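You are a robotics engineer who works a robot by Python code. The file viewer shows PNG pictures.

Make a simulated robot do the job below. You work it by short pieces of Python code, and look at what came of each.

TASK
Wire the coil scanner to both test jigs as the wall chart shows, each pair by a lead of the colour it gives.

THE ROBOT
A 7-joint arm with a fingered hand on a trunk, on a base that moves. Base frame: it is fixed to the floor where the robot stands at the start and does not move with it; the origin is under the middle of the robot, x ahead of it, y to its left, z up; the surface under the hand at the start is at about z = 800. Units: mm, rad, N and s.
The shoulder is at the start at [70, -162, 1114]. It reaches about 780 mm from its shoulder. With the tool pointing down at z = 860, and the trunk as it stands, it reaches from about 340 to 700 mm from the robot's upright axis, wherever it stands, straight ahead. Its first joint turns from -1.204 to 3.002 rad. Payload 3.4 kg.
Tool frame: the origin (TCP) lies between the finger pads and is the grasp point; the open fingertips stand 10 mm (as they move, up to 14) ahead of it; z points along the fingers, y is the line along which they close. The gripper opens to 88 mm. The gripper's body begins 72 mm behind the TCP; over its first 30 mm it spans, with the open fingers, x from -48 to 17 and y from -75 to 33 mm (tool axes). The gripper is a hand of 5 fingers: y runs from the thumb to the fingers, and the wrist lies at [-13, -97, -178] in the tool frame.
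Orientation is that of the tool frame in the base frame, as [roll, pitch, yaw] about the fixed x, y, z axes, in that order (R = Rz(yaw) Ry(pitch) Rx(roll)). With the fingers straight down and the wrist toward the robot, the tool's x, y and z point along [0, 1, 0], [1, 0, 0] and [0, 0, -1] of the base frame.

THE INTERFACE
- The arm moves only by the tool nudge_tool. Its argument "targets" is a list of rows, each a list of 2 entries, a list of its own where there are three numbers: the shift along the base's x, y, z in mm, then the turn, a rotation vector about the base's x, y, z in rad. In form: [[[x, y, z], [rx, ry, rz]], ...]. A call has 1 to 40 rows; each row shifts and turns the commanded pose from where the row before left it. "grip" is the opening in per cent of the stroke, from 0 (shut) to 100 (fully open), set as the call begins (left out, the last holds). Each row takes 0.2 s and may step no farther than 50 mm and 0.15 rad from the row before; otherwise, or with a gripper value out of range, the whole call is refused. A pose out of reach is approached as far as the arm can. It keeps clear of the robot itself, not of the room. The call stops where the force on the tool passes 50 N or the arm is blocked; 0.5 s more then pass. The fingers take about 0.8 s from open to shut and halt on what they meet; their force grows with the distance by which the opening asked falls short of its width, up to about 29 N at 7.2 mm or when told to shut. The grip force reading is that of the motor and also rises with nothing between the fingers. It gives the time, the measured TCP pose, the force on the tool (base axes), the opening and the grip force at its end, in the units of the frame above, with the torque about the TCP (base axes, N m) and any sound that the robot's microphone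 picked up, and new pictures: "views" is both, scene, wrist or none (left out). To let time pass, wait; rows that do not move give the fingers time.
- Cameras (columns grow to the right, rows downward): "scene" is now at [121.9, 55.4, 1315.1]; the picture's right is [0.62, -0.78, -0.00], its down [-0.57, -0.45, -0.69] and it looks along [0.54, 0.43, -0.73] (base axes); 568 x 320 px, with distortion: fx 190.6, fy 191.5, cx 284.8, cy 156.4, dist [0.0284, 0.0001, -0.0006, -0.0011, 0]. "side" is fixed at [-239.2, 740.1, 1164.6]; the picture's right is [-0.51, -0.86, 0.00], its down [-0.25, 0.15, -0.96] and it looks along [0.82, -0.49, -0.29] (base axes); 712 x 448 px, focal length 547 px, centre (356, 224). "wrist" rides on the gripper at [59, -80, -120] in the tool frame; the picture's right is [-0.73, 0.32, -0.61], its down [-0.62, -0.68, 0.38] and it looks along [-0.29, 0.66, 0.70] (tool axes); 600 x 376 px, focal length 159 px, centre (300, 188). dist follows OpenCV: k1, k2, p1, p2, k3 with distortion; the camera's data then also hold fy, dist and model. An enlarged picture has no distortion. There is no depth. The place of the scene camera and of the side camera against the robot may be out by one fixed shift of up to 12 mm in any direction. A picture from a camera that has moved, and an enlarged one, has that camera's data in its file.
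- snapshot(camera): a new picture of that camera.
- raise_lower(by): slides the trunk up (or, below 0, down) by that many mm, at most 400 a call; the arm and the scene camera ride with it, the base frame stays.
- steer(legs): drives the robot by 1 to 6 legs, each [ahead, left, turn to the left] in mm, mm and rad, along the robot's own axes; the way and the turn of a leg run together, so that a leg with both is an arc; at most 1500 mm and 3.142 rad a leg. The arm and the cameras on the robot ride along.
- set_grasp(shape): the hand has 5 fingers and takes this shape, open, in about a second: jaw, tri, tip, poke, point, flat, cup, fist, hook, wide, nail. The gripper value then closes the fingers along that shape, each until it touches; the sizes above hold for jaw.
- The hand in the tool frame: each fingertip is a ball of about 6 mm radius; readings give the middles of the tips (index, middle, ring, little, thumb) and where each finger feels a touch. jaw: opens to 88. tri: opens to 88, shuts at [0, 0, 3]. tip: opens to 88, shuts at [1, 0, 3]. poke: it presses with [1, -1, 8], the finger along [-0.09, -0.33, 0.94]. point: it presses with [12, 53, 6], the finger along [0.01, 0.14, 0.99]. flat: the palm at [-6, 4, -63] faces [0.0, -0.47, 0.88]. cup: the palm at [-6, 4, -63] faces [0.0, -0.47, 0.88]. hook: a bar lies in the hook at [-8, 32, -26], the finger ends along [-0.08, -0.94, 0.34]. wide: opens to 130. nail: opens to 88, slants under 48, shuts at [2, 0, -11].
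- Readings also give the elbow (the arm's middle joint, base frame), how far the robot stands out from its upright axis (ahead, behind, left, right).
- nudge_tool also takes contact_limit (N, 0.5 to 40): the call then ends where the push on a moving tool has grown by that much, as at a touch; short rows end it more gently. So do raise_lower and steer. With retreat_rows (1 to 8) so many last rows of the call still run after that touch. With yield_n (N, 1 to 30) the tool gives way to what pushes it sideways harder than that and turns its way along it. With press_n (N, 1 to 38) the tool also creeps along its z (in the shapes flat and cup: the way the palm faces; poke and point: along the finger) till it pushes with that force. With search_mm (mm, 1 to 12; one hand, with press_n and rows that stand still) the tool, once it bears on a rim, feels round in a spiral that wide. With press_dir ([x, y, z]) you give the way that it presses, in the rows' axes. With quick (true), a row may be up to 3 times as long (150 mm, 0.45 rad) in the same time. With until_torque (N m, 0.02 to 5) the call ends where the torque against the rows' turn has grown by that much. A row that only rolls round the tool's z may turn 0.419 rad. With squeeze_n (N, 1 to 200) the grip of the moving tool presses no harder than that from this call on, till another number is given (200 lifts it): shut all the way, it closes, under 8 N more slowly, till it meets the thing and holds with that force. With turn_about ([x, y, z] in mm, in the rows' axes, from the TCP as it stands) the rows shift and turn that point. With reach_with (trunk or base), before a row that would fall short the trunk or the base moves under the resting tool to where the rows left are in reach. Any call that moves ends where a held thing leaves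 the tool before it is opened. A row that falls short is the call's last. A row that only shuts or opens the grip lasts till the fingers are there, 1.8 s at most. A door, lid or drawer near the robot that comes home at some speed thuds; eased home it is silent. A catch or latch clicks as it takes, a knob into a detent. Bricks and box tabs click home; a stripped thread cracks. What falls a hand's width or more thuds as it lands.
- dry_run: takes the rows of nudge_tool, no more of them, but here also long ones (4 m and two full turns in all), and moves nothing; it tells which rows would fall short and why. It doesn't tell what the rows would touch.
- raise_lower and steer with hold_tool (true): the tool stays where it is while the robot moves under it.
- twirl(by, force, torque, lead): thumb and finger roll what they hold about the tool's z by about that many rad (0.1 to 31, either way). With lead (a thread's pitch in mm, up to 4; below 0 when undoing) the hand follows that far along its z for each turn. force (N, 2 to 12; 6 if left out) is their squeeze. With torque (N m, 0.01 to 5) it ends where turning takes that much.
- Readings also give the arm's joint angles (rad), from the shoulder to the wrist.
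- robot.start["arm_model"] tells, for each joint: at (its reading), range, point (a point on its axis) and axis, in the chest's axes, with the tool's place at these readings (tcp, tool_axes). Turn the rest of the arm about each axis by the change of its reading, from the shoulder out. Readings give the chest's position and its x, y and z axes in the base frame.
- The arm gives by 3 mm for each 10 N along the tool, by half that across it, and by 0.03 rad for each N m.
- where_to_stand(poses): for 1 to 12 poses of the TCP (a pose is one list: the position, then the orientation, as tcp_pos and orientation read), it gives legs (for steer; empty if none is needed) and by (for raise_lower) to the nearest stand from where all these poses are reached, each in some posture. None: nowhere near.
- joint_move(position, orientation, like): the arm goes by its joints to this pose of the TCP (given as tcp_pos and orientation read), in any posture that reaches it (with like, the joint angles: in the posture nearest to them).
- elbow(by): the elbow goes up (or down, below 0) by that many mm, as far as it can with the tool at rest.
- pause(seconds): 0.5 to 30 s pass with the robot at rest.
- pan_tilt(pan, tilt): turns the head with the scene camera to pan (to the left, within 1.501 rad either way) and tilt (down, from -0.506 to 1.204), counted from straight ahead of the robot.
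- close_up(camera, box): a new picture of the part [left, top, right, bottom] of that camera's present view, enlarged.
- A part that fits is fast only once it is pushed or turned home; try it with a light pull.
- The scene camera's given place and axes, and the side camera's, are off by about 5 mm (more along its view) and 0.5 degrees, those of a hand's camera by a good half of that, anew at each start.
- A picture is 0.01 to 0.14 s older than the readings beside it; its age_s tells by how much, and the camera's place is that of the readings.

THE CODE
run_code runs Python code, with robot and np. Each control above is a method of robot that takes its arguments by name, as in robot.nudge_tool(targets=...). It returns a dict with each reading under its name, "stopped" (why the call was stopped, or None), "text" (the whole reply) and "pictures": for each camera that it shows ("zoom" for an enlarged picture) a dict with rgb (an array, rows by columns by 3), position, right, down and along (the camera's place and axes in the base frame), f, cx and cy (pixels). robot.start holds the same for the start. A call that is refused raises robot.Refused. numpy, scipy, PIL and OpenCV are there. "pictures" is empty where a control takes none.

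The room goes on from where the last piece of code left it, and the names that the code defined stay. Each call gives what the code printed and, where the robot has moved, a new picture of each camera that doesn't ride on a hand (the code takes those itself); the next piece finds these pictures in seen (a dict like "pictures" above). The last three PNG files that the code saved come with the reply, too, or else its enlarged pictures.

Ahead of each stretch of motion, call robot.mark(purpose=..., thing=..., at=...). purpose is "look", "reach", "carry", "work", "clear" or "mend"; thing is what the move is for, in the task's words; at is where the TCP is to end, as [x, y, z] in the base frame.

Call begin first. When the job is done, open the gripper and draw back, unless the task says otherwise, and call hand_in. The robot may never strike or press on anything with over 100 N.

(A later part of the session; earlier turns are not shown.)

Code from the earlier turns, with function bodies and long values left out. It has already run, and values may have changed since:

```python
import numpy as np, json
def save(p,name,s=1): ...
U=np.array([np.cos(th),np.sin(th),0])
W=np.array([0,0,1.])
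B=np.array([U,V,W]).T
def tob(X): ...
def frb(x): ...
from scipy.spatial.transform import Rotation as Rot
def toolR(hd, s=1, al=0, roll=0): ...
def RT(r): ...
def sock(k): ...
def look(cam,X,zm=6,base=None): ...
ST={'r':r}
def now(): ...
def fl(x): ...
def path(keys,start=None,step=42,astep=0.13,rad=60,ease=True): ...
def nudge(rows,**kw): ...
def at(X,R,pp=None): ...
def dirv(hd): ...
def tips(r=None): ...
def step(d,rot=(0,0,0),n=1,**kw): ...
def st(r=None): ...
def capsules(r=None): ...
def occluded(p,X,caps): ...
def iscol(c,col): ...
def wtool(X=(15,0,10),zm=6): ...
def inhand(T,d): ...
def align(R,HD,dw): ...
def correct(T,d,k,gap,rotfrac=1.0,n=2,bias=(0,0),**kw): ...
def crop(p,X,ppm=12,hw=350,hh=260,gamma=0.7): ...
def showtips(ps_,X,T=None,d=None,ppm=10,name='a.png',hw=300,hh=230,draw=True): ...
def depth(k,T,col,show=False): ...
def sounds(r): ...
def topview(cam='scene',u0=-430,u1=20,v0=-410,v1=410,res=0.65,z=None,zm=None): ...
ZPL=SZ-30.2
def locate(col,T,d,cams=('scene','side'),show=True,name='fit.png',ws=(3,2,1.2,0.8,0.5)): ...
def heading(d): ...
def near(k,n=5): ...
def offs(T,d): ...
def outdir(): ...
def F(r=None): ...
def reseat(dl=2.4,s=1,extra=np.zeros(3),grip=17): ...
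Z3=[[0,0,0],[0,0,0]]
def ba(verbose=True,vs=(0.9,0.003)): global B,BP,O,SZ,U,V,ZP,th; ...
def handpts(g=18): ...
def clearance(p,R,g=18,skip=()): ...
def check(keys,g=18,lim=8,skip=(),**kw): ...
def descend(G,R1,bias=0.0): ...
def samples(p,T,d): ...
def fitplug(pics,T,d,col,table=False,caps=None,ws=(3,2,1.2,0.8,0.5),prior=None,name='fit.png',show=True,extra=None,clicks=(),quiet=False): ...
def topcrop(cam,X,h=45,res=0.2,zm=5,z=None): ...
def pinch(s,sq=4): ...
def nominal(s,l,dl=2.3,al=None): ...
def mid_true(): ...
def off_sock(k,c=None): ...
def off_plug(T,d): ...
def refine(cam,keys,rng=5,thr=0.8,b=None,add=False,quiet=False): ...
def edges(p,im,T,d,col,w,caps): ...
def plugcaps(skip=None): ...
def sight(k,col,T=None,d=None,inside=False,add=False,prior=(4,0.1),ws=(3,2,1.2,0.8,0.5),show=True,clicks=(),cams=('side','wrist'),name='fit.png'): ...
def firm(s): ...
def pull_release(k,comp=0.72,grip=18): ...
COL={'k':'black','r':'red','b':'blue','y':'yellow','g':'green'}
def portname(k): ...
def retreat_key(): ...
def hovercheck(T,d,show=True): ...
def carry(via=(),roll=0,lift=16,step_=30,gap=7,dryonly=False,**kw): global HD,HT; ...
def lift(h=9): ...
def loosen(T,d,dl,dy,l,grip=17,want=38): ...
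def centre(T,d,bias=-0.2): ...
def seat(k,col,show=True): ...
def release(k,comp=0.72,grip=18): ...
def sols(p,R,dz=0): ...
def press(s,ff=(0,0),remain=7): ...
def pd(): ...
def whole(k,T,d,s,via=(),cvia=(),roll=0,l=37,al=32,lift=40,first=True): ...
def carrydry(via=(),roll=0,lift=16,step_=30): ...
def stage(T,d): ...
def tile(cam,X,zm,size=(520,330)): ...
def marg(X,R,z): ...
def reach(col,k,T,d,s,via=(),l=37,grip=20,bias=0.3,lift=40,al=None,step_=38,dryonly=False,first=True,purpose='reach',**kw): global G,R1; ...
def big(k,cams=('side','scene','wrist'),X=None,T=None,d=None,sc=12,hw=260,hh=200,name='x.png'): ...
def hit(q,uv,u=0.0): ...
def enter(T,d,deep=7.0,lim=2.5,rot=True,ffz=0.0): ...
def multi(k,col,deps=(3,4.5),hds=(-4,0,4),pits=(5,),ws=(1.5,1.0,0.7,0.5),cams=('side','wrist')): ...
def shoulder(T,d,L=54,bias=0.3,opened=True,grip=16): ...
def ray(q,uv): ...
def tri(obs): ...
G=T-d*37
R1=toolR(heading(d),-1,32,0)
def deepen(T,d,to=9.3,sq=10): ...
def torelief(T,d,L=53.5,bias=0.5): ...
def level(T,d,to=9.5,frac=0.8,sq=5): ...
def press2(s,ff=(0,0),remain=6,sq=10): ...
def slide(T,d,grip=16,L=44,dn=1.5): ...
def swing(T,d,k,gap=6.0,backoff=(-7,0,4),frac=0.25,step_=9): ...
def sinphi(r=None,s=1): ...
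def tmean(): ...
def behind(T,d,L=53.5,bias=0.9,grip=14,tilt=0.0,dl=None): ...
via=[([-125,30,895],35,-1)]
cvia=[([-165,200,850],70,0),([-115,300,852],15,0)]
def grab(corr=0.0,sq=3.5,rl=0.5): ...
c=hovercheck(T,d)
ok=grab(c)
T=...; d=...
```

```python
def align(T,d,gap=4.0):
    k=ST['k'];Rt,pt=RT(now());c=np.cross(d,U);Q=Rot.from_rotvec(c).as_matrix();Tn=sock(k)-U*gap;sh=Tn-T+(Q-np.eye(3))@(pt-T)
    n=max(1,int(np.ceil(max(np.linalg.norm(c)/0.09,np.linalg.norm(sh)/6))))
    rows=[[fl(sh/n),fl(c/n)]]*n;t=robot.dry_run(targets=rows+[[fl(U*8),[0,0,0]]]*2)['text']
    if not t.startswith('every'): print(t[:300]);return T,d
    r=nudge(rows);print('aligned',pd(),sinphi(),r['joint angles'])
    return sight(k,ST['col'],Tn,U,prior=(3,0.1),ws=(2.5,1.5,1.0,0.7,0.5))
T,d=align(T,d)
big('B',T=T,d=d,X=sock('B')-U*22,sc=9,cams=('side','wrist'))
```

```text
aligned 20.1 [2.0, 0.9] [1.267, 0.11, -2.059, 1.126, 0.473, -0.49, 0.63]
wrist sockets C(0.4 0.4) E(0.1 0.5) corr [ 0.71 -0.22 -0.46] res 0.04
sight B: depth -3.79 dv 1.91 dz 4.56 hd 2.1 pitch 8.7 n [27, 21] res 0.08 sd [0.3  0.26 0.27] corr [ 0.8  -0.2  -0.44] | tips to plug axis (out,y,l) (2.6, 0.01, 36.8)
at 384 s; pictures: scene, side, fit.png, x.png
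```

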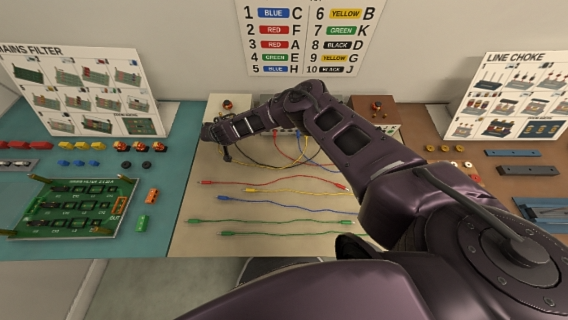

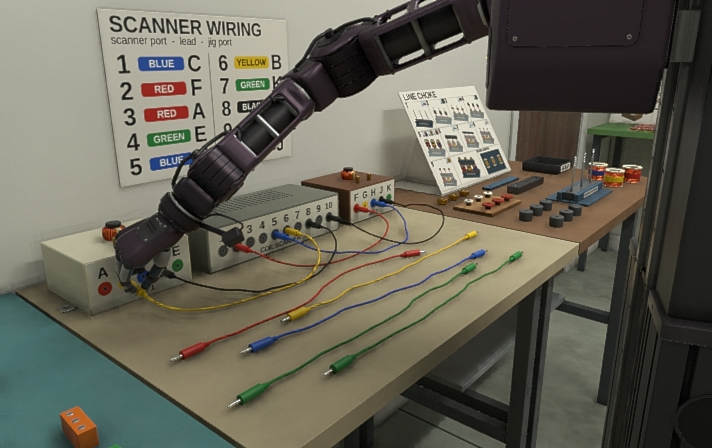

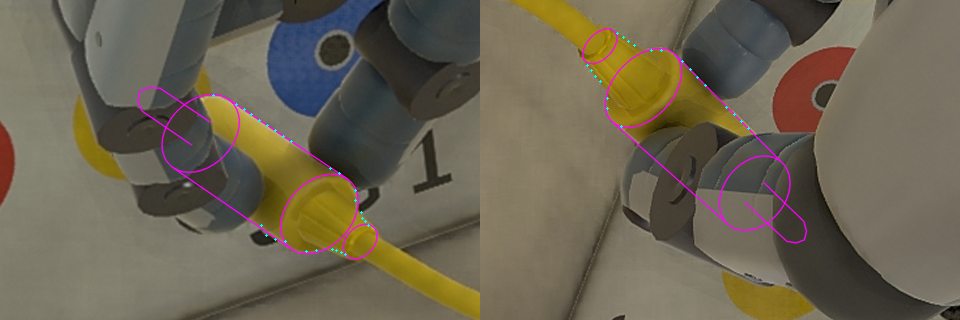

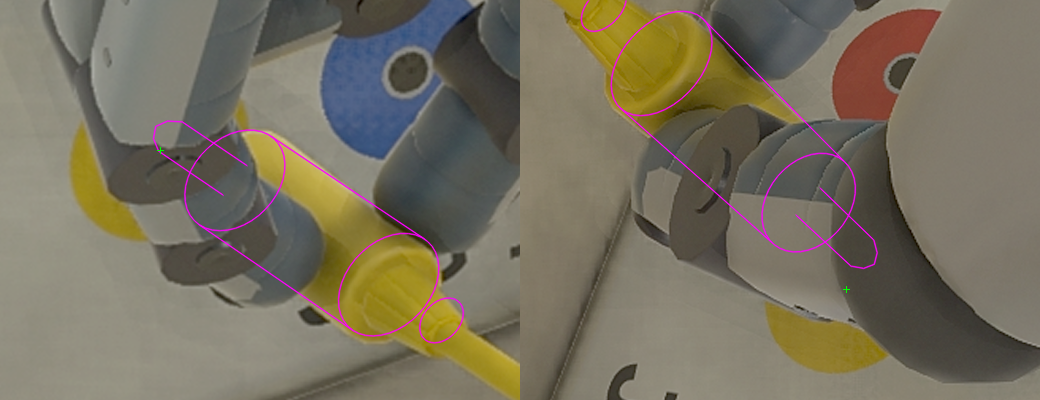

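```python
T,d=sight('B','y',T,d,prior=(3,0.1),ws=(1.5,1.0,0.7,0.5))
Tn=sock('B')-d*2.5;r=nudge([[fl(Tn-T),[0,0,0]]]);print(pd(),sinphi())
T,d=sight('B','y',Tn,d,prior=(3,0.1),ws=(2.0,1.2,0.8,0.5))
T,d=sight('B','y',T,d,prior=(3,0.1),ws=(1.2,0.8,0.5))
big('B',T=T,d=d,X=sock('B')-U*22,sc=9,cams=('side','wrist'))
```

```text
wrist sockets C(0.5 0.4) E(0.1 0.5) corr [ 0.74 -0.27 -0.75] res 0.04
sight B: depth -3.78 dv 1.84 dz 4.52 hd 2.3 pitch 8.9 n [0, 1] res 0.00 sd [3.06 4.64 4.64] corr [ 0.79 -0.26 -0.77] | tips to plug axis (out,y,l) (2.43, -0.16, 36.8)
8.2 [None, None]
wrist sockets C(0.4 0.4) E(0.1 0.5) corr [ 0.78 -0.23 -0.75] res 0.04
sight B: depth -2.47 dv -0.10 dz -0.39 hd 2.4 pitch 8.9 n [0, 1] res 0.00 sd [3.05 4.64 4.64] corr [ 0.83 -0.23 -0.78] | tips to plug axis (out,y,l) (7.89, -0.3, 37.2)
wrist sockets C(0.4 0.4) E(0.1 0.5) corr [ 0.79 -0.21 -0.75] res 0.04
sight B: depth -2.47 dv -0.10 dz -0.39 hd 2.4 pitch 8.9 n [0, 1] res 0.00 sd [3.05 4.64 4.64] corr [ 0.84 -0.21 -0.79] | tips to plug axis (out,y,l) (7.89, -0.32, 37.2)
at 385 s; pictures: scene, side, fit.png, x.png
```

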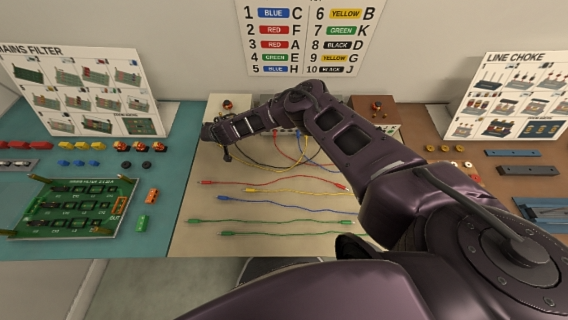

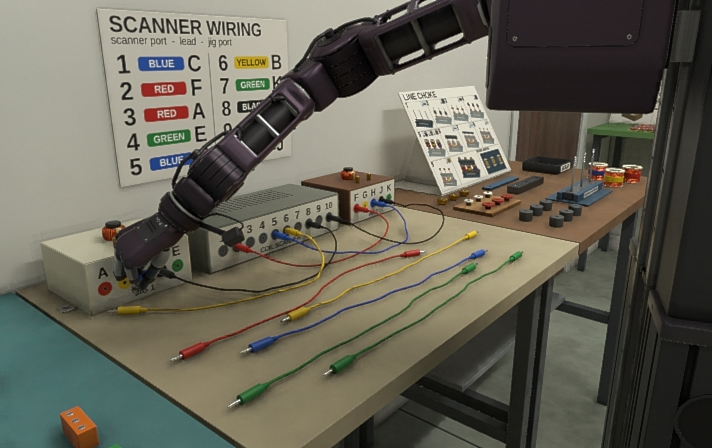

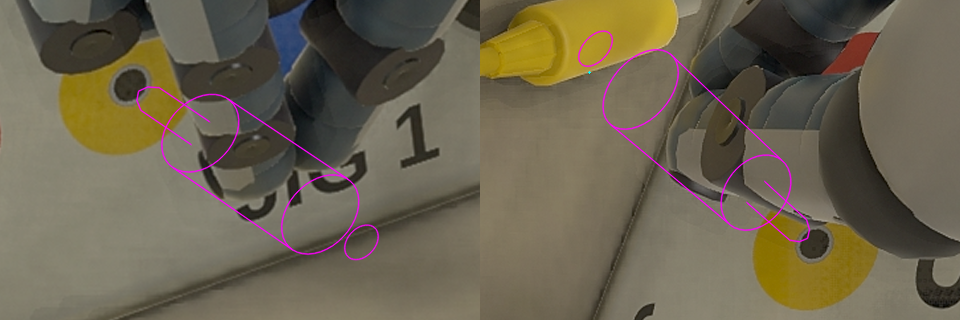

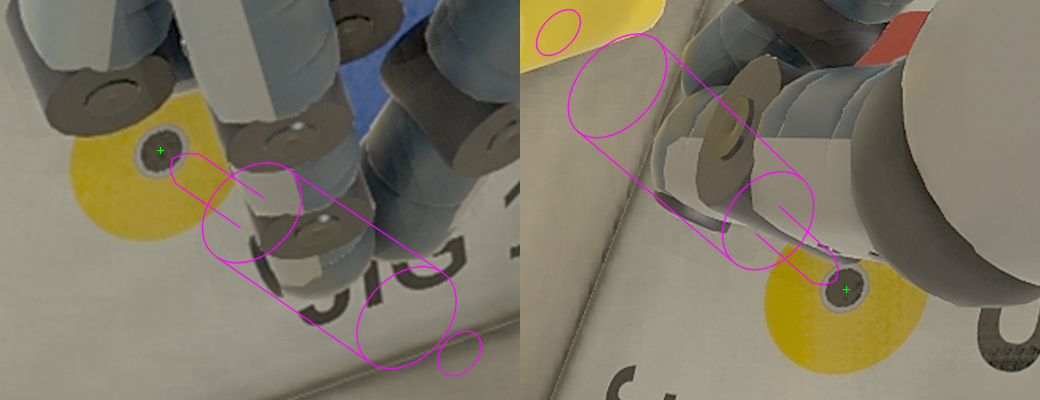

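```python
p=look('side',frb([-35,335,806]),6);q=crop(p,frb([-35,335,806]),8,400,220,0.7);save(q['rgb'],'x.png');ST['q']=q
tv=topview('side',u0=-260,res=0.7,zm=3);save(tv,'tv.png')
```

```text
at 385 s; pictures: x.png, tv.png
```

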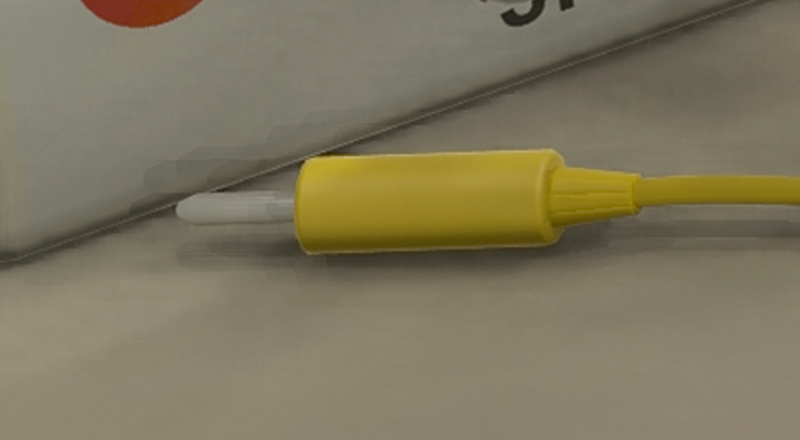

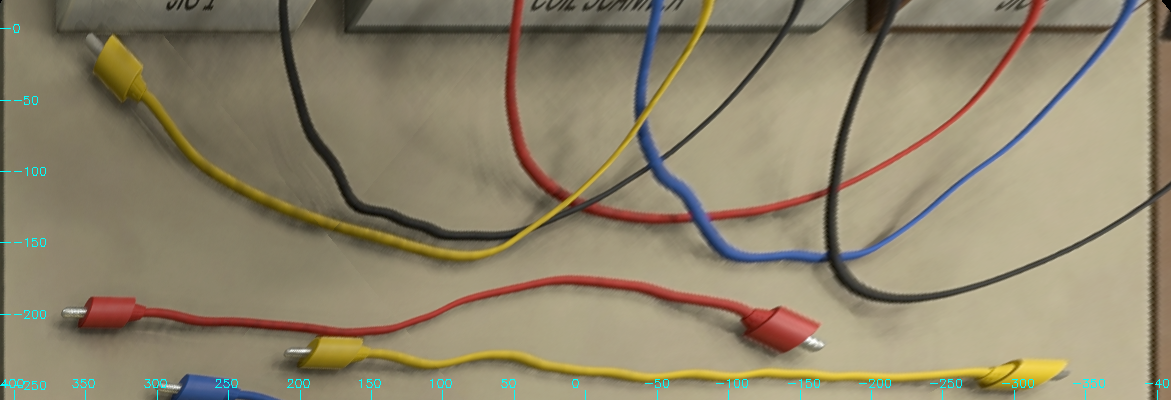

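```python
def onplane(q,uv,z):
    o,v=ray(q,uv);return o+v*(z-o[2])/v[2]
q=ST['q'];tip=onplane(q,(176,210),ZPL);tail=onplane(q,(640,193),ZPL);print(tob(tip),tob(tail),np.linalg.norm(tip-tail))
d0=(tip-tail)/np.linalg.norm(tip-tail)
T,d=locate('y',tip,d0,cams=('side','wrist'),ws=(2,1.2,0.8,0.5));print(tob(T),heading(d))
for al in (32,38,44,50):
    Rg=toolR(heading(d),-1,al,0);G_=T-d*41;p,_=at(G_+W*1.5,Rg);cl=clearance(p,Rg,19,())
    print(al,{k:v for k,v in cl.items() if v[0]<12},round(float(np.max(marg(p,Rg,1255))),2))
```

```text
[-11.69 352.03 806.55] [-52.28 312.34 806.55] 56.767171189334235
fit tip [-12.77 352.5  806.55] hd 44.2 pitch 0.0 n [61, 57] med res 0.14 sd [0.06 0.09 0.  ]
[-12.77 352.5  806.55] 44.2395602070255
32 {'plugD': (9.2, 'thumb')} -9.0
38 {'plugD': (7.0, 'thumb')} 0.12
44 {'plugD': (3.8, 'thumb')} 0.27
50 {'plugD': (1.4, 'thumb')} 0.34
at 385 s; pictures: fit.png
```

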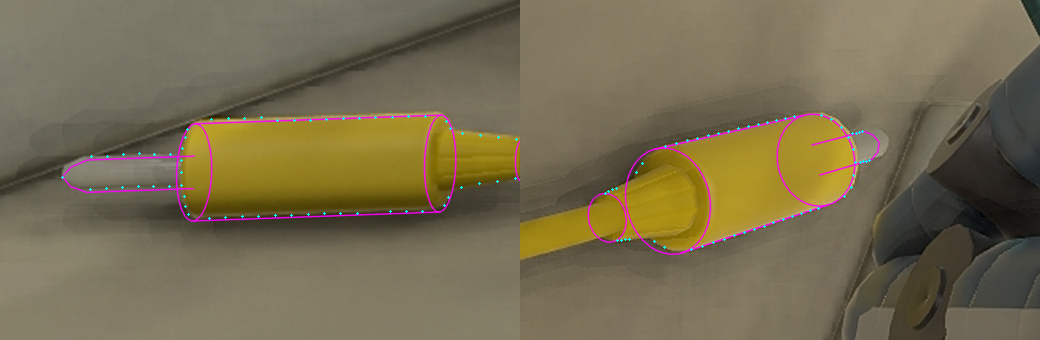

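```python
cvia=[([-58,320,835],25,0)]
r=whole('B',T,d,-1,via=[],cvia=cvia,al=40,l=40,first=False,lift=28)
if r['text'].startswith('every'):
    reach('y','B',T,d,-1,al=40,l=40,lift=28,step_=14,first=False,purpose='mend')
    c=hovercheck(T,d)
```

```text
whole: 6 rows; every row is in reach
clear: {} | every row is in reach
go 9 rows; err [-0.23 -0.02  0.25] [ 0.02 -0.05  0.14] F [-0.19  0.06  0.7 ] gap 18.0 0.1 q [ 1.18  0.04 -2.2   0.6   0.13  0.56  0.35] cz 1256.0 stop None
hover: wrist-vs-fixed lateral -0.7 along 3.1, hd diff 0.2 n [26]; tips lateral off -0.2, height 13.5
at 388 s; pictures: scene, side, h.png
```

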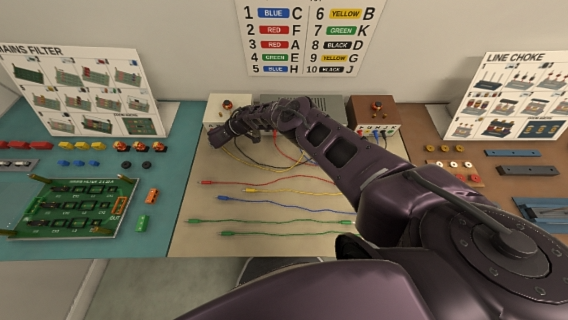

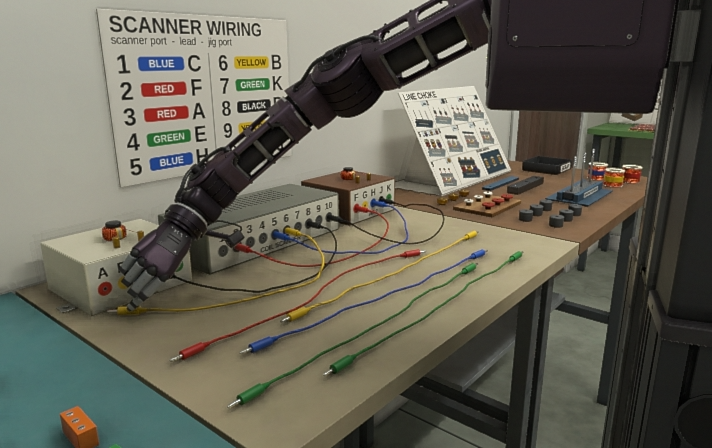

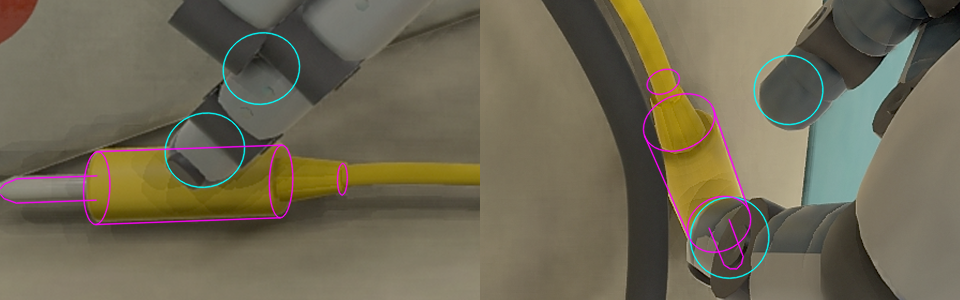

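```python
def enter2(T,d,deep=5.2,lim=2.5):
    k=ST['k'];ST['thing']='%s lead, plug into %s'%(COL[ST['col']],portname(k))
    if sum(ST['n'])<25 or pd()<16: print('no sure hold');return T,d,False
    Rt,pt=RT(now());th_=np.degrees(np.arcsin(d[2]));hd=heading(d);c=-W*np.radians(hd)*(0.9 if abs(hd)>1.5 else 0);Q=Rot.from_rotvec(c).as_matrix()
    gap=min(2.8,-(T-sock(k))@U-0.6);ffz=np.clip(-0.12*(th_-1.5),-1.0,0.8);sh=sock(k)-U*gap-T+W*ffz+(Q-np.eye(3))@(pt-T)
    up=ST['l']*np.radians(th_-np.clip(th_,-1.5,5.0))
    robot.mark(purpose='work',thing=ST['thing'],at=fl(pt+sh+U*(gap+deep)))
    n=max(1,int(np.ceil(np.linalg.norm(sh)/5)));z=[0,0,0]
    rows=[[fl(sh/n),fl(c/n)]]*n+[[fl(U*(gap+1.8)/2),z]]*2+[[fl(U*(deep-1.8)/2+W*up*0.6),z],[fl(U*(deep-1.8)/2+W*up*0.4),z]]
    r=nudge(rows,contact_limit=lim);adv=(np.array(r['tcp_pos'])-pt-sh)@U-gap
    print('enter: depth by arm %.1f'%adv,'F',F(),r['gripper_force'],sinphi(s=ST['s']),pd(),(r['stopped'] or '')[:40],'t',r['time'])
    p1=np.radians(np.clip(th_,-1.5,5.0));d0=U*np.cos(p1)+W*np.sin(p1)
    T,d=sight(k,ST['col'],sock(k)+U*np.clip(adv,-1,4.4),d0,prior=(3,0.1),inside=adv>2.5,ws=(2.5,1.5,1.0,0.7,0.5))
    return T,d,(T-sock(k))@U>3.0
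G=G+d*1.0;ST['l']=39.5
ok=grab(c)
if ok and carrydry(via=cvia,step_=22):
    T,d=carry(via=cvia,lift=12,step_=22);print(now()['time'])
    if T is not None: T,d,ok=enter2(T,d);print(ok)
```

```text
touch down: heights [1.4, 2.4] F [-0.13  0.25  0.2 ] None stop
pinch dist 21.1 gap 8.0 gf 2.9 below [0.1, 1.3] F [0.82 0.25 1.4 ] [ 0.9 10.8  3.9] [  0.1 -10.2   1.7]
carry+push: 12 every row is in reach
clear: {} | every row is in reach
go 8 rows; err [ 1.63  0.75 -1.33] [ 0.42  0.12 -0.05] F [-1.04  0.35 -0.2 ] gap 7.7 3.7 q [ 1.12  0.18 -1.86  1.2   0.14 -0.56  0.52] cz 1256.2 stop None
held: gap 7.7 [0.3, 2.7]
wrist sockets C(0.2 0.2) E(0.5 0.2) corr [-0.62 -0.42  0.03] res 0.02
sight B: depth -5.26 dv -0.12 dz -0.93 hd 0.3 pitch 1.5 n [20, 20] res 0.13 sd [0.38 0.51 0.43] corr [-0.67 -0.43  0.05] | tips to plug axis (out,y,l) (2.2, -0.37, 39.9)
393.1
enter: depth by arm 1.9 F [-1.36  0.04  0.1 ] 2.7 [0.7, 3.0] 19.0  t 394.4
wrist sockets C(-0.7 -0.9) E(-0.9 -0.6) corr [0.41 0.84 0.7 ] res 0.06
sight B: depth 3.53 dv 0.09 dz 0.47 hd 0.5 pitch 1.7 n [20, 19] res 0.13 sd [0.33 0.56 0.49] corr [0.39 0.83 0.72] | tips to plug axis (out,y,l) (3.66, -1.21, 40.4)
True
at 394 s; pictures: scene, side, fit.png
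```

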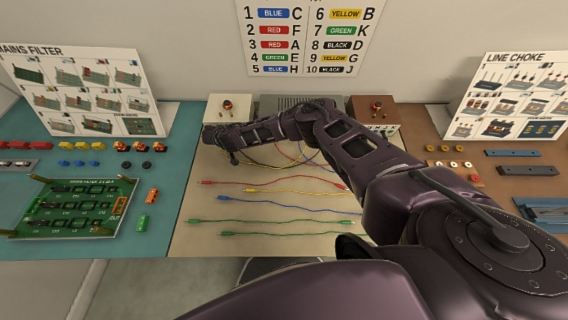

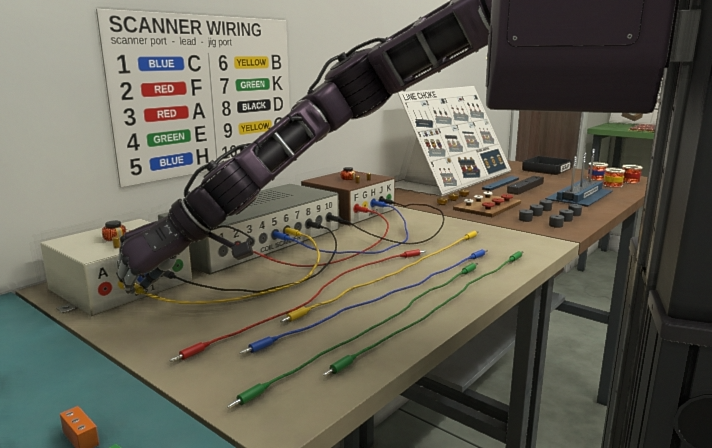

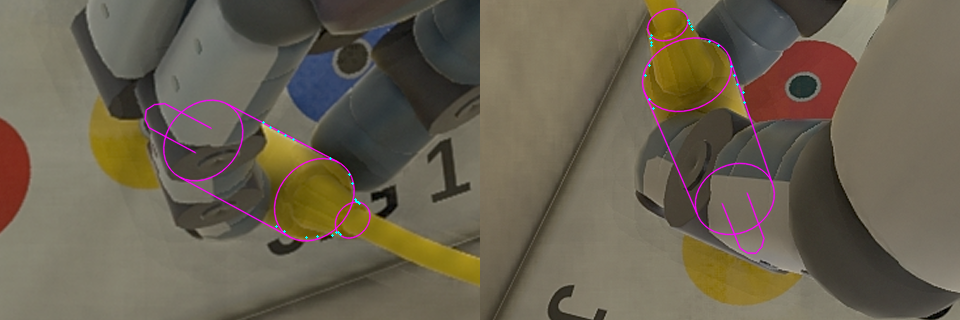

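```python
def slidedown(T,d,sq=1.2,want=-1.3,stop=9.0):
    k=ST['k'];dl,dy,l=off_plug(T,d);m=tmean();dl0=np.clip(0.5*dl+0.5*((m-0.45)/0.7+0.7) if m is not None else dl,1.5,4.5)
    dn=(l-4)*(np.sin(np.radians(stop))-d[2])+(dl0-want)+0.7;n=3
    r=nudge([[fl(-W*dn/n+U*0.75),[0,0,0]]]*n,squeeze_n=sq);print('slide down %.1f'%dn,'F',F(),r['gripper_force'],sinphi(),pd())
    p1=np.radians(stop);d0=U*np.cos(p1)+W*np.sin(p1)
    return sight(k,ST['col'],sock(k)+U*4.0,d0,prior=(3,0.1),inside=True,ws=(3,2,1.2,0.8,0.5))
T,d=slidedown(T,d)
```

```text
slide down 9.8 F [-1.45  0.07  0.1 ] 1.1 [1.5, -0.5] 20.0
wrist sockets C(0.3 -1.2) E(0.5 -1.1) corr [-0.45 -0.43  1.34] res 0.05
sight B: depth 3.89 dv -0.01 dz 0.50 hd 1.3 pitch 15.7 n [19, 19] res 0.04 sd [0.26 0.16 0.17] corr [-0.52 -0.43  1.43] | tips to plug axis (out,y,l) (3.09, -0.36, 40.1)
at 396 s; pictures: scene, side, fit.png
```

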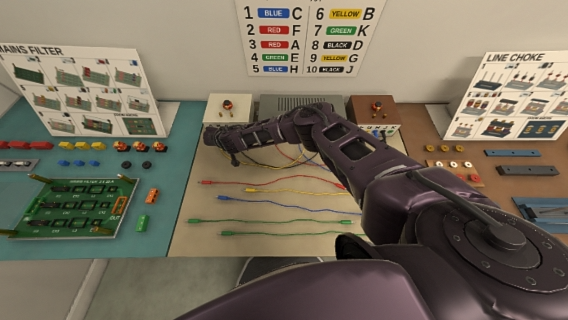

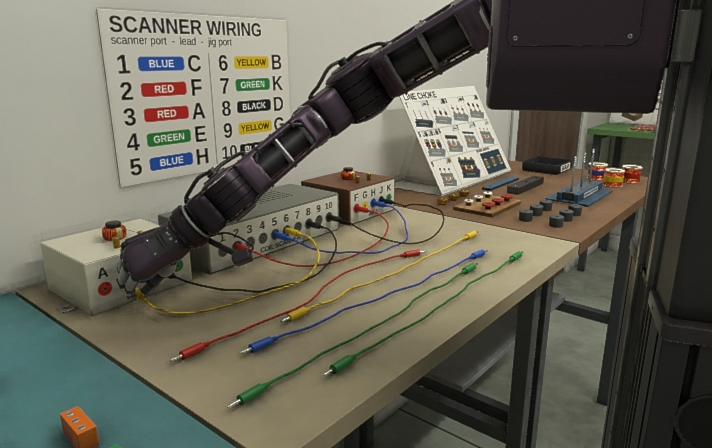

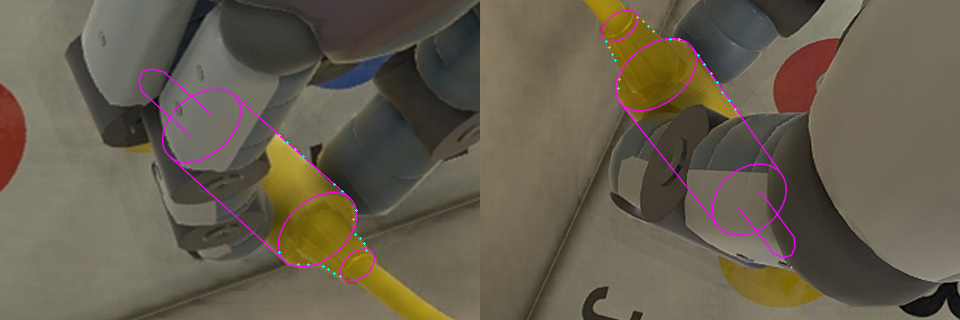

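```python
r=nudge([Z3,[fl(W*1.0),[0,0,0]]],grip=13);print(pd(),F())
d0=U*np.cos(0.12)+W*np.sin(0.12)
T,d=sight('B','y',sock('B')+U*3.9,d0,prior=(3,0.12),inside=True,ws=(4,3,2,1.2,0.8,0.5));print(np.array(off_sock('B')[:3]))
```

```text
24.3 [ 0.7  0.5 -0.3]
wrist sockets C(-1.0 -0.2) E(-0.6 -0.2) corr [-0.97  0.64  0.46] res 0.03
sight B: depth 3.71 dv -0.11 dz 0.30 hd -3.7 pitch 9.9 n [11, 0] res 0.02 sd [2.46 0.21 0.52] corr [-1.04  0.63  0.48] | tips to plug axis (out,y,l) (-0.01, 2.08, 39.5)
[-6.52 -0.26 35.26]
at 397 s; pictures: scene, side, fit.png
```

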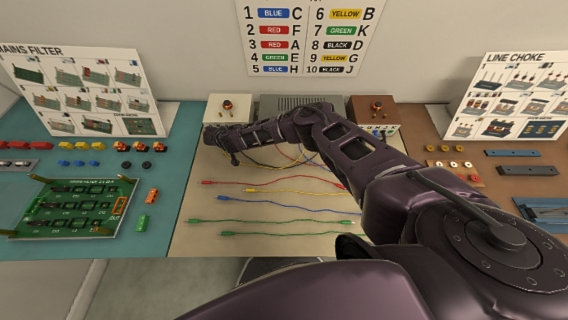

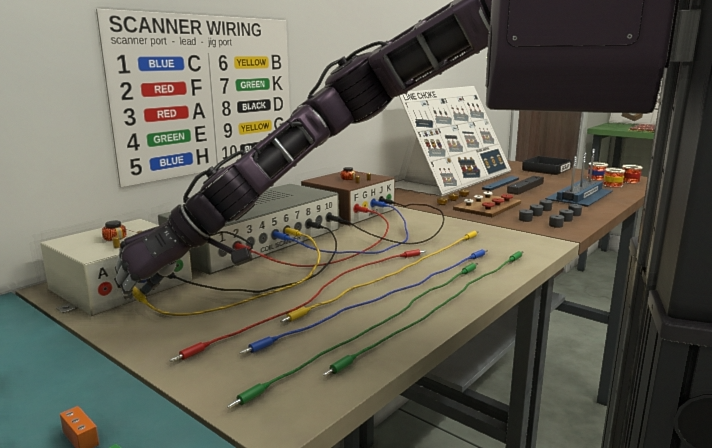

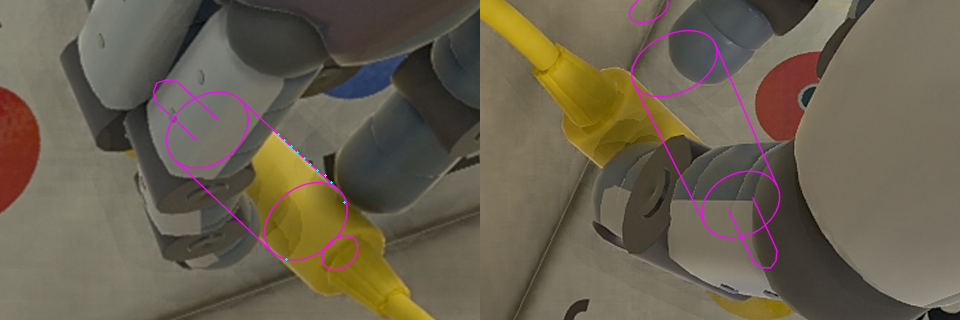

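```python
big('B',X=sock('B')-U*34-W*14,sc=8,cams=('side','wrist'),hw=320,hh=240)
```

```text
at 397 s; pictures: x.png
```

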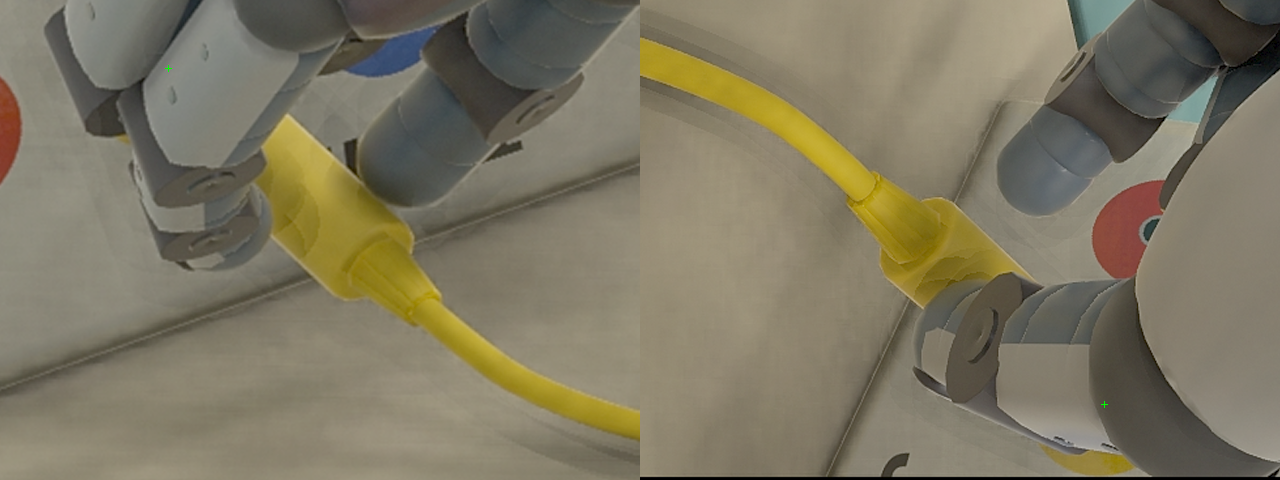

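```python
qs=ST['big'];tail=tri([(qs[0],(428,309)),(qs[1],(223,187))]);print((tail-sock('B'))@B,np.linalg.norm(tail-sock('B')))
d0=sock('B')-W*1.0-tail;d0/=np.linalg.norm(d0)
T,d=sight('B','y',tail+d0*56,d0,prior=(2,0.08),ws=(2,1.2,0.8,0.5))
nrm=W-d*(W@d);nrm/=np.linalg.norm(nrm);c=mid_true();Rt,_=RT(now());print('tips rel',(c-(T-d*37))@np.c_[d,Rt[:,1],nrm],np.degrees(np.arcsin(Rt[:,2]@U)))
```

```text
[-49.1   -5.1  -20.76] 53.55598047420739
wrist sockets C(-1.0 -0.2) E(-0.6 -0.2) corr [-0.98  0.64  0.46] res 0.03
sight B: depth 3.60 dv -0.10 dz 0.56 hd 5.3 pitch 22.3 n [23, 22] res 0.09 sd [0.3  0.3  0.39] corr [-1.1   0.62  0.49] | tips to plug axis (out,y,l) (7.52, -3.75, 38.5)
tips rel [-1.5   3.63  8.15] 39.99256456178236
at 397 s; pictures: fit.png
```

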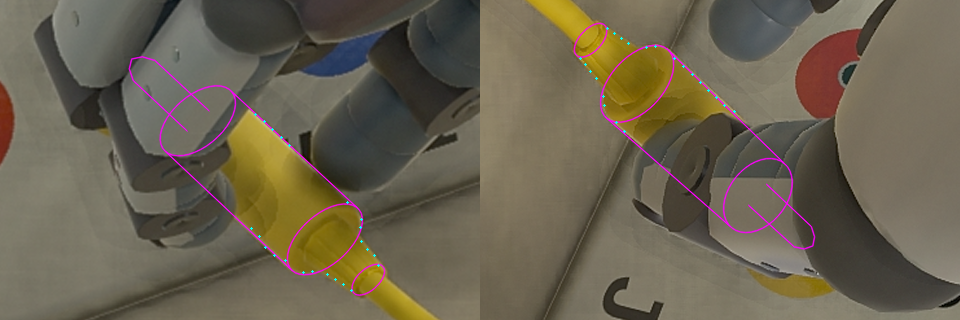

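```python
def approach(T,d,L=53.5,bias=0.8,al=None,grip=19,hover=None):
    k=ST['k'];n=W-d*(W@d);n/=np.linalg.norm(n);Rc,pc_=RT(now());c=mid_true();Rg=Rc if al is None else toolR(heading(d),-1,al,0)
    X=T-d*L-n*bias;pp=Rc.T@(c-pc_);y=Rg[:,1];e=X-c
    mid=c+y*(e@y)+d*(e@d)*0.5+n*max(0,e@n+9)*0.0;Rm=Rot.from_rotvec(Rot.from_matrix(Rg@Rc.T).as_rotvec()*0.5).as_matrix()@Rc
    keys=[(mid-Rm@pp,Rm),(X+n*(hover or 0)-Rg@pp,Rg)];check(keys,g=grip,lim=5,step=7,astep=0.1)
    rows=path(keys,step=7,astep=0.1);r=nudge(rows,grip=grip);print('there',F(),pd())
robot.mark(purpose='mend',thing='yellow lead, plug into B',at=fl(T-d*53.5))
approach(T,d,al=50,hover=2.0)
T,d=sight('B','y',T,d,prior=(2,0.06),ws=(2,1.2,0.8,0.5))
nrm=W-d*(W@d);nrm/=np.linalg.norm(nrm);c=mid_true();Rt,_=RT(now());print('tips rel',(c-(T-d*53.5))@np.c_[d,Rt[:,1],nrm])
```

```text
clear: {} | every row is in reach
there [-0.06  0.44 -0.8 ] 29.6
wrist sockets C(0.2 0.2) E(0.1 0.3) corr [ 0.34 -0.05 -0.2 ] res 0.02
sight B: depth 2.82 dv -2.01 dz 0.59 hd 6.8 pitch 22.1 n [4, 11] res 0.09 sd [1.17 2.67 2.07] corr [ 0.34 -0.05 -0.19] | tips to plug axis (out,y,l) (-0.82, -2.96, 51.0)
tips rel [ 2.5   3.03 -0.56]
at 398 s; pictures: scene, side, fit.png
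```

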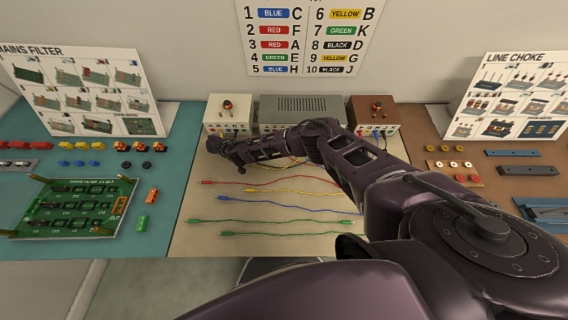

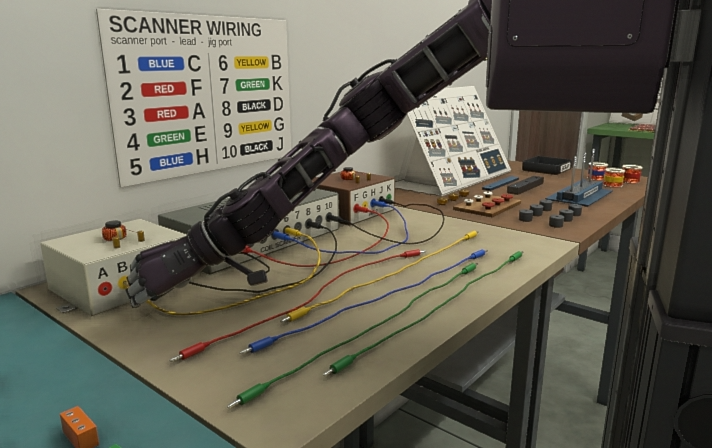

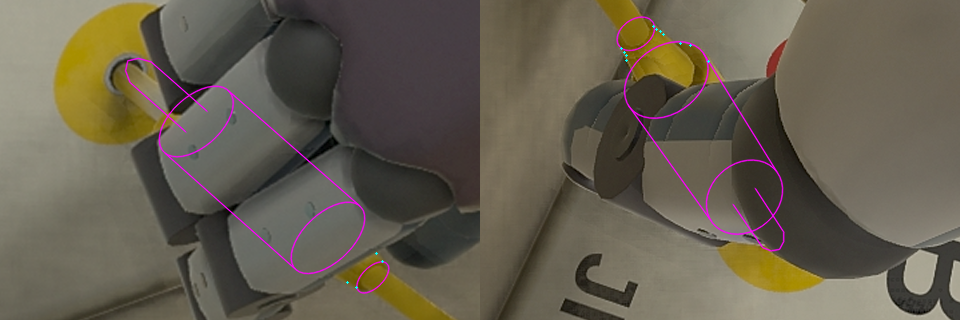

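```python
d0=dirv(5.3)*np.cos(np.radians(22.3))+W*np.sin(np.radians(22.3));T0=sock('B')+np.array([3.6,-0.1,0.56])@B.T
n0=W-d0*(W@d0);n0/=np.linalg.norm(n0);print('old fit: tips rel',(mid_true()-(T0-d0*53.5))@np.c_[d0,Rt[:,1],n0])
T,d=sight('B','y',T0,d0,prior=(1,0.03),inside=True,ws=(1.2,0.8,0.5))
nrm=W-d*(W@d);nrm/=np.linalg.norm(nrm);c=mid_true();print('tips rel',(c-(T-d*53.5))@np.c_[d,Rt[:,1],nrm])
```

```text
old fit: tips rel [ 1.57 -0.07 -0.01]
wrist sockets C(0.2 0.2) E(0.1 0.3) corr [ 0.34 -0.05 -0.2 ] res 0.02
sight B: depth 4.82 dv 0.31 dz 1.12 hd 7.3 pitch 23.6 n [0, 11] res 0.06 sd [0.89 0.2  0.42] corr [ 0.28 -0.05 -0.17] | tips to plug axis (out,y,l) (0.95, -1.29, 53.3)
tips rel [0.18 1.35 1.19]
at 398 s; pictures: fit.png
```

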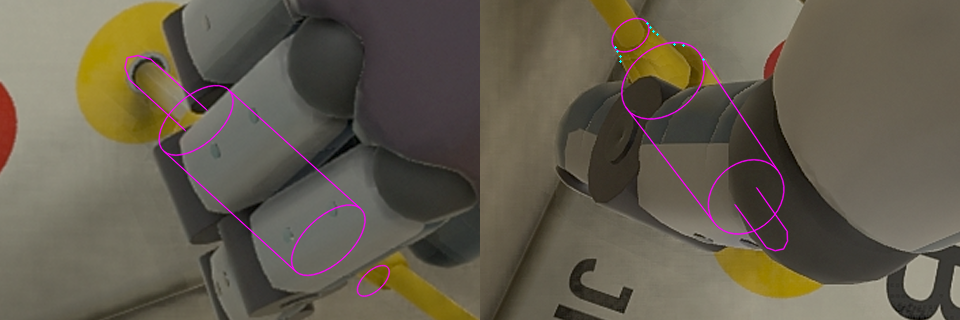

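```python
big('B',T=T0,d=d0,X=T0-d0*40,sc=9,cams=('side','wrist'),hw=320,hh=260)
```

```text
at 398 s; pictures: x.png
```

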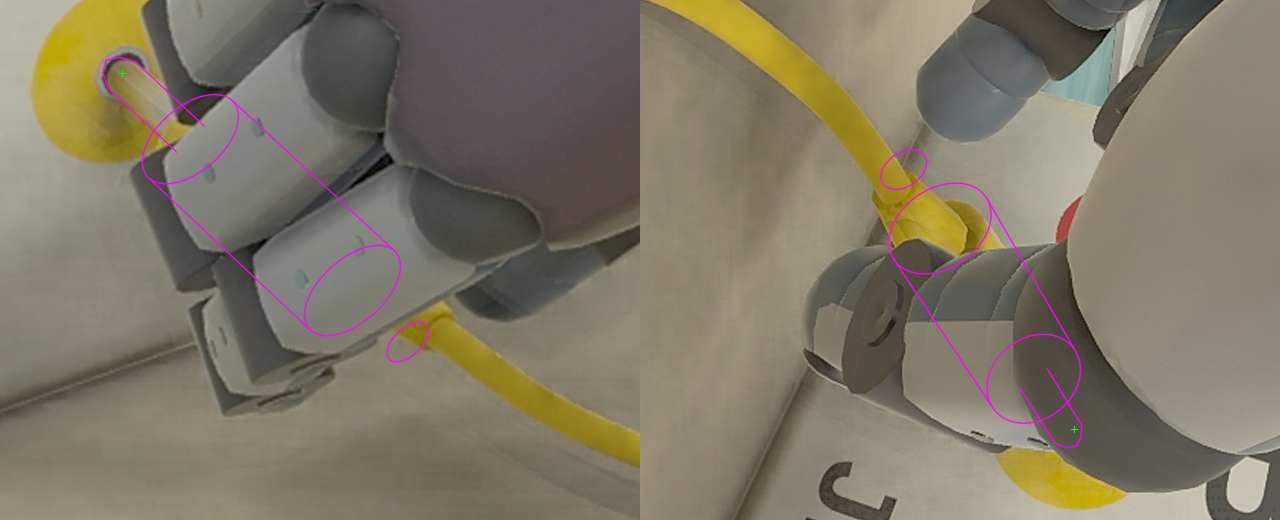

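```python
qs=ST['big'];tail=tri([(qs[0],(436,327)),(qs[1],(251,190))]);print((tail-sock('B'))@B,np.linalg.norm(tail-sock('B')))
d=sock('B')-W*0.8-tail;d/=np.linalg.norm(d);T=tail+d*56;print((T-sock('B'))@B,heading(d),np.degrees(np.arcsin(d[2])))
nrm=W-d*(W@d);nrm/=np.linalg.norm(nrm);c=mid_true();e=(T-d*53.0-nrm*0.8)-c;print('trim',e@np.c_[d,Rt[:,1],nrm])
if np.linalg.norm(e)<6:
    r=nudge([[fl(e),[0,0,0]]]);r=nudge([Z3],grip=0,squeeze_n=4);ft=np.array(r['fingertips']);tc=r.get('touch');Rt,_=RT(r)
    print(pd(),F(),r['gripper_force'],[round(float((Rt@(np.array(tc[i])-ft[i]))@-nrm),1) if tc and tc[i] else None for i in (0,4)])
    big('B',T=T,d=d,X=T-d*40,sc=9,cams=('side','wrist'),hw=320,hh=260)
```

```text
[-48.24  -8.21 -20.45] 53.03982120589053
[2.99 0.51 0.42] 9.660203447006808 21.880004087713864
trim [-1.67 -2.99 -0.34]
13.0 [-0.57 -0.12 -0.1 ] 4.2 [0.6, 0.4]
at 400 s; pictures: scene, side, x.png
```

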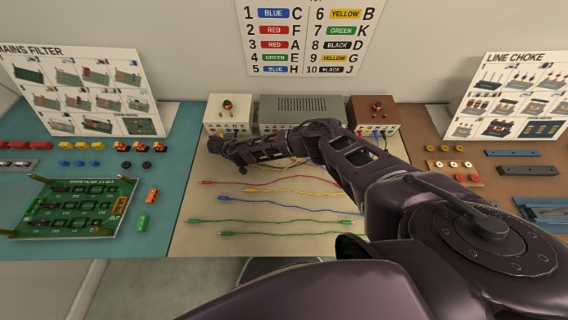

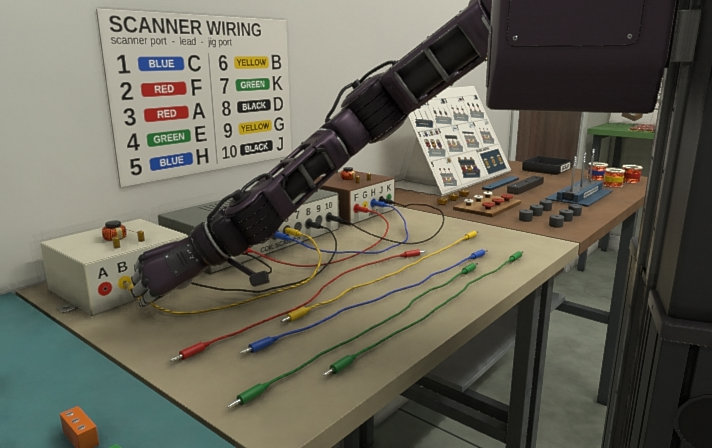

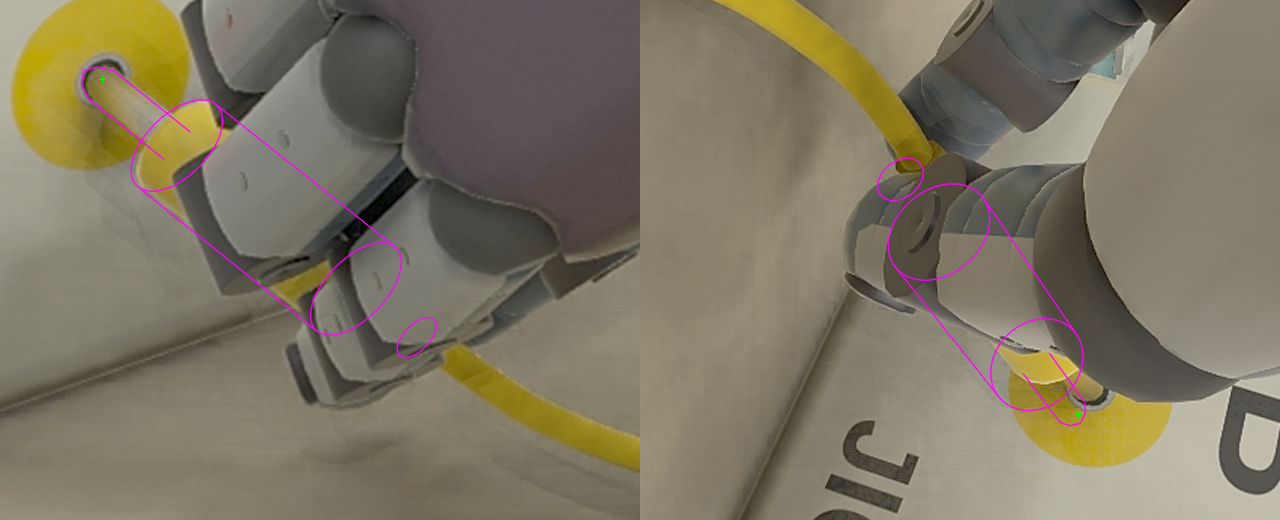

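```python
def level(T,d,to=9.5,frac=0.75,sq=5,L=53):
    k,s=ST['k'],ST['s'];c=np.cross(d,U);ang=np.arcsin(np.linalg.norm(c));c=c/max(1e-9,np.linalg.norm(c))*ang;X=T-d*L
    dep=(T-sock(k))@U;P=T-d*1.5;n=max(1,int(np.ceil(ang/0.11)));rows=[];prev=X
    e=sock(k)-P;e-=U*(e@U)
    for i in range(1,n+1):
        Xi=P+Rot.from_rotvec(c*i/n).as_matrix()@(X-P)+(U*1.3+e*0.5)*i/n;rows.append([fl(Xi-prev),fl(c*frac/n)]);prev=Xi
    du=to-dep+2.2-1.3;rows+=[[fl(U*du/2),[0,0,0]]]*2
    t=robot.dry_run(targets=rows+[[fl(U*7),[0,0,0]]]*2)['text']
    if not t.startswith('every'): print(t[:300]);return False
    r=nudge(rows,squeeze_n=sq);print('level+push',(prev-X)@B,'dist',pd(),sinphi(s=s),F(),r['gripper_force'])
    return pd()>10.5 and F()[0]>-7
robot.mark(purpose='work',thing='yellow lead, plug into B',at=fl(sock('B')-U*37))
ok=level(T,d);print(ok)
T,d=sight('B','y',sock('B')+U*9,U,prior=(3,0.08),inside=True,ws=(2,1.2,0.8,0.5));print(np.array(off_sock('B')[:3]))
```

```text
level+push [-3.09  7.88 19.26] dist 13.4 [-0.5, -0.0] [-4.34 -1.27 -0.6 ] 5.0
True
wrist sockets C(-0.4 0.7) E(-0.5 0.7) corr [ 0.06  0.47 -0.66] res 0.01
sight B: depth 9.00 dv 0.02 dz -0.02 hd 0.2 pitch -0.2 n [4, 0] res 0.02 sd [3.   0.39 0.35] corr [ 0.08  0.47 -0.68] | tips to plug axis (out,y,l) (-1.6, -0.32, 53.3)
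[-1.46 -0.18 44.3 ]
at 402 s; pictures: scene, side, fit.png
```

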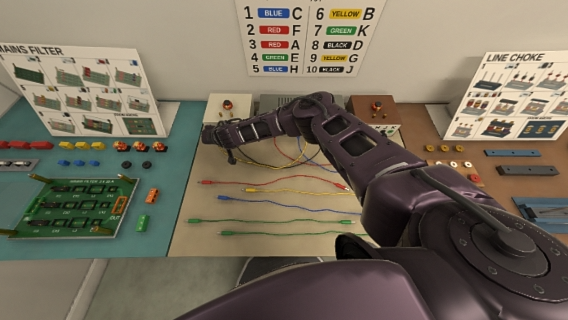

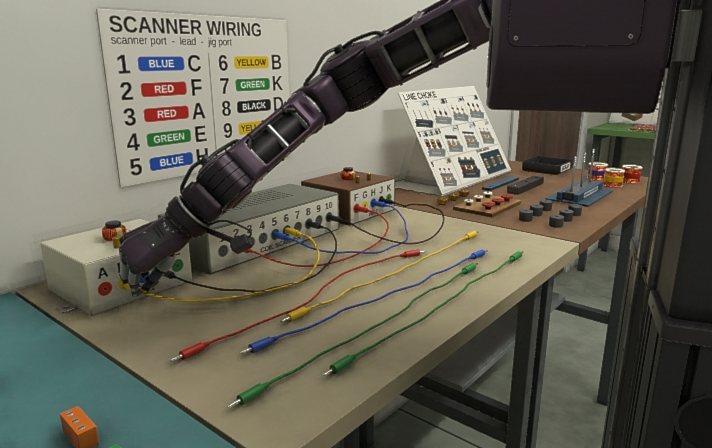

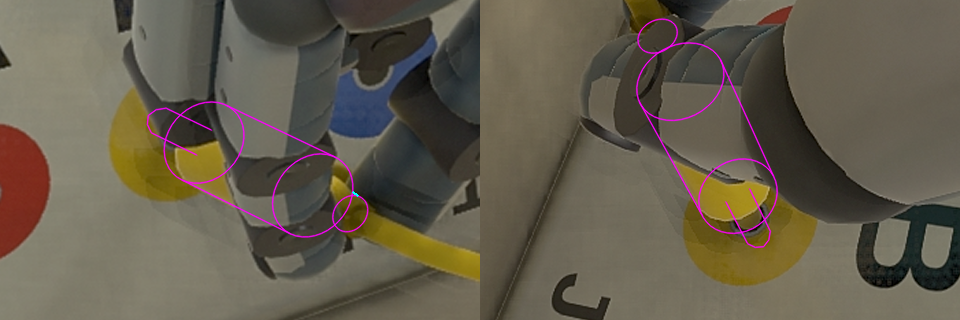

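```python
ok=press2(-1,ff=(-0.08,0.08),remain=7.5,sq=10);print(ok)
dep,n,im=seat('B','y');print(dep,n);save(im,'s.png')
```

```text
push [-10.25  -0.    -1.  ] [] u -39.2 [-1.9, -0.3] dist 11.5 9.7
 push [-9.88 -1.71 -1.1 ] ['heard: snap'] u -33.0 [-1.6, 0.4] dist 11.5 10.3
 home [-13.32  -0.97  -1.9 ] u -33.2 12.4
True
15.494991311384961 [9]
at 404 s; pictures: scene, side, s.png
```

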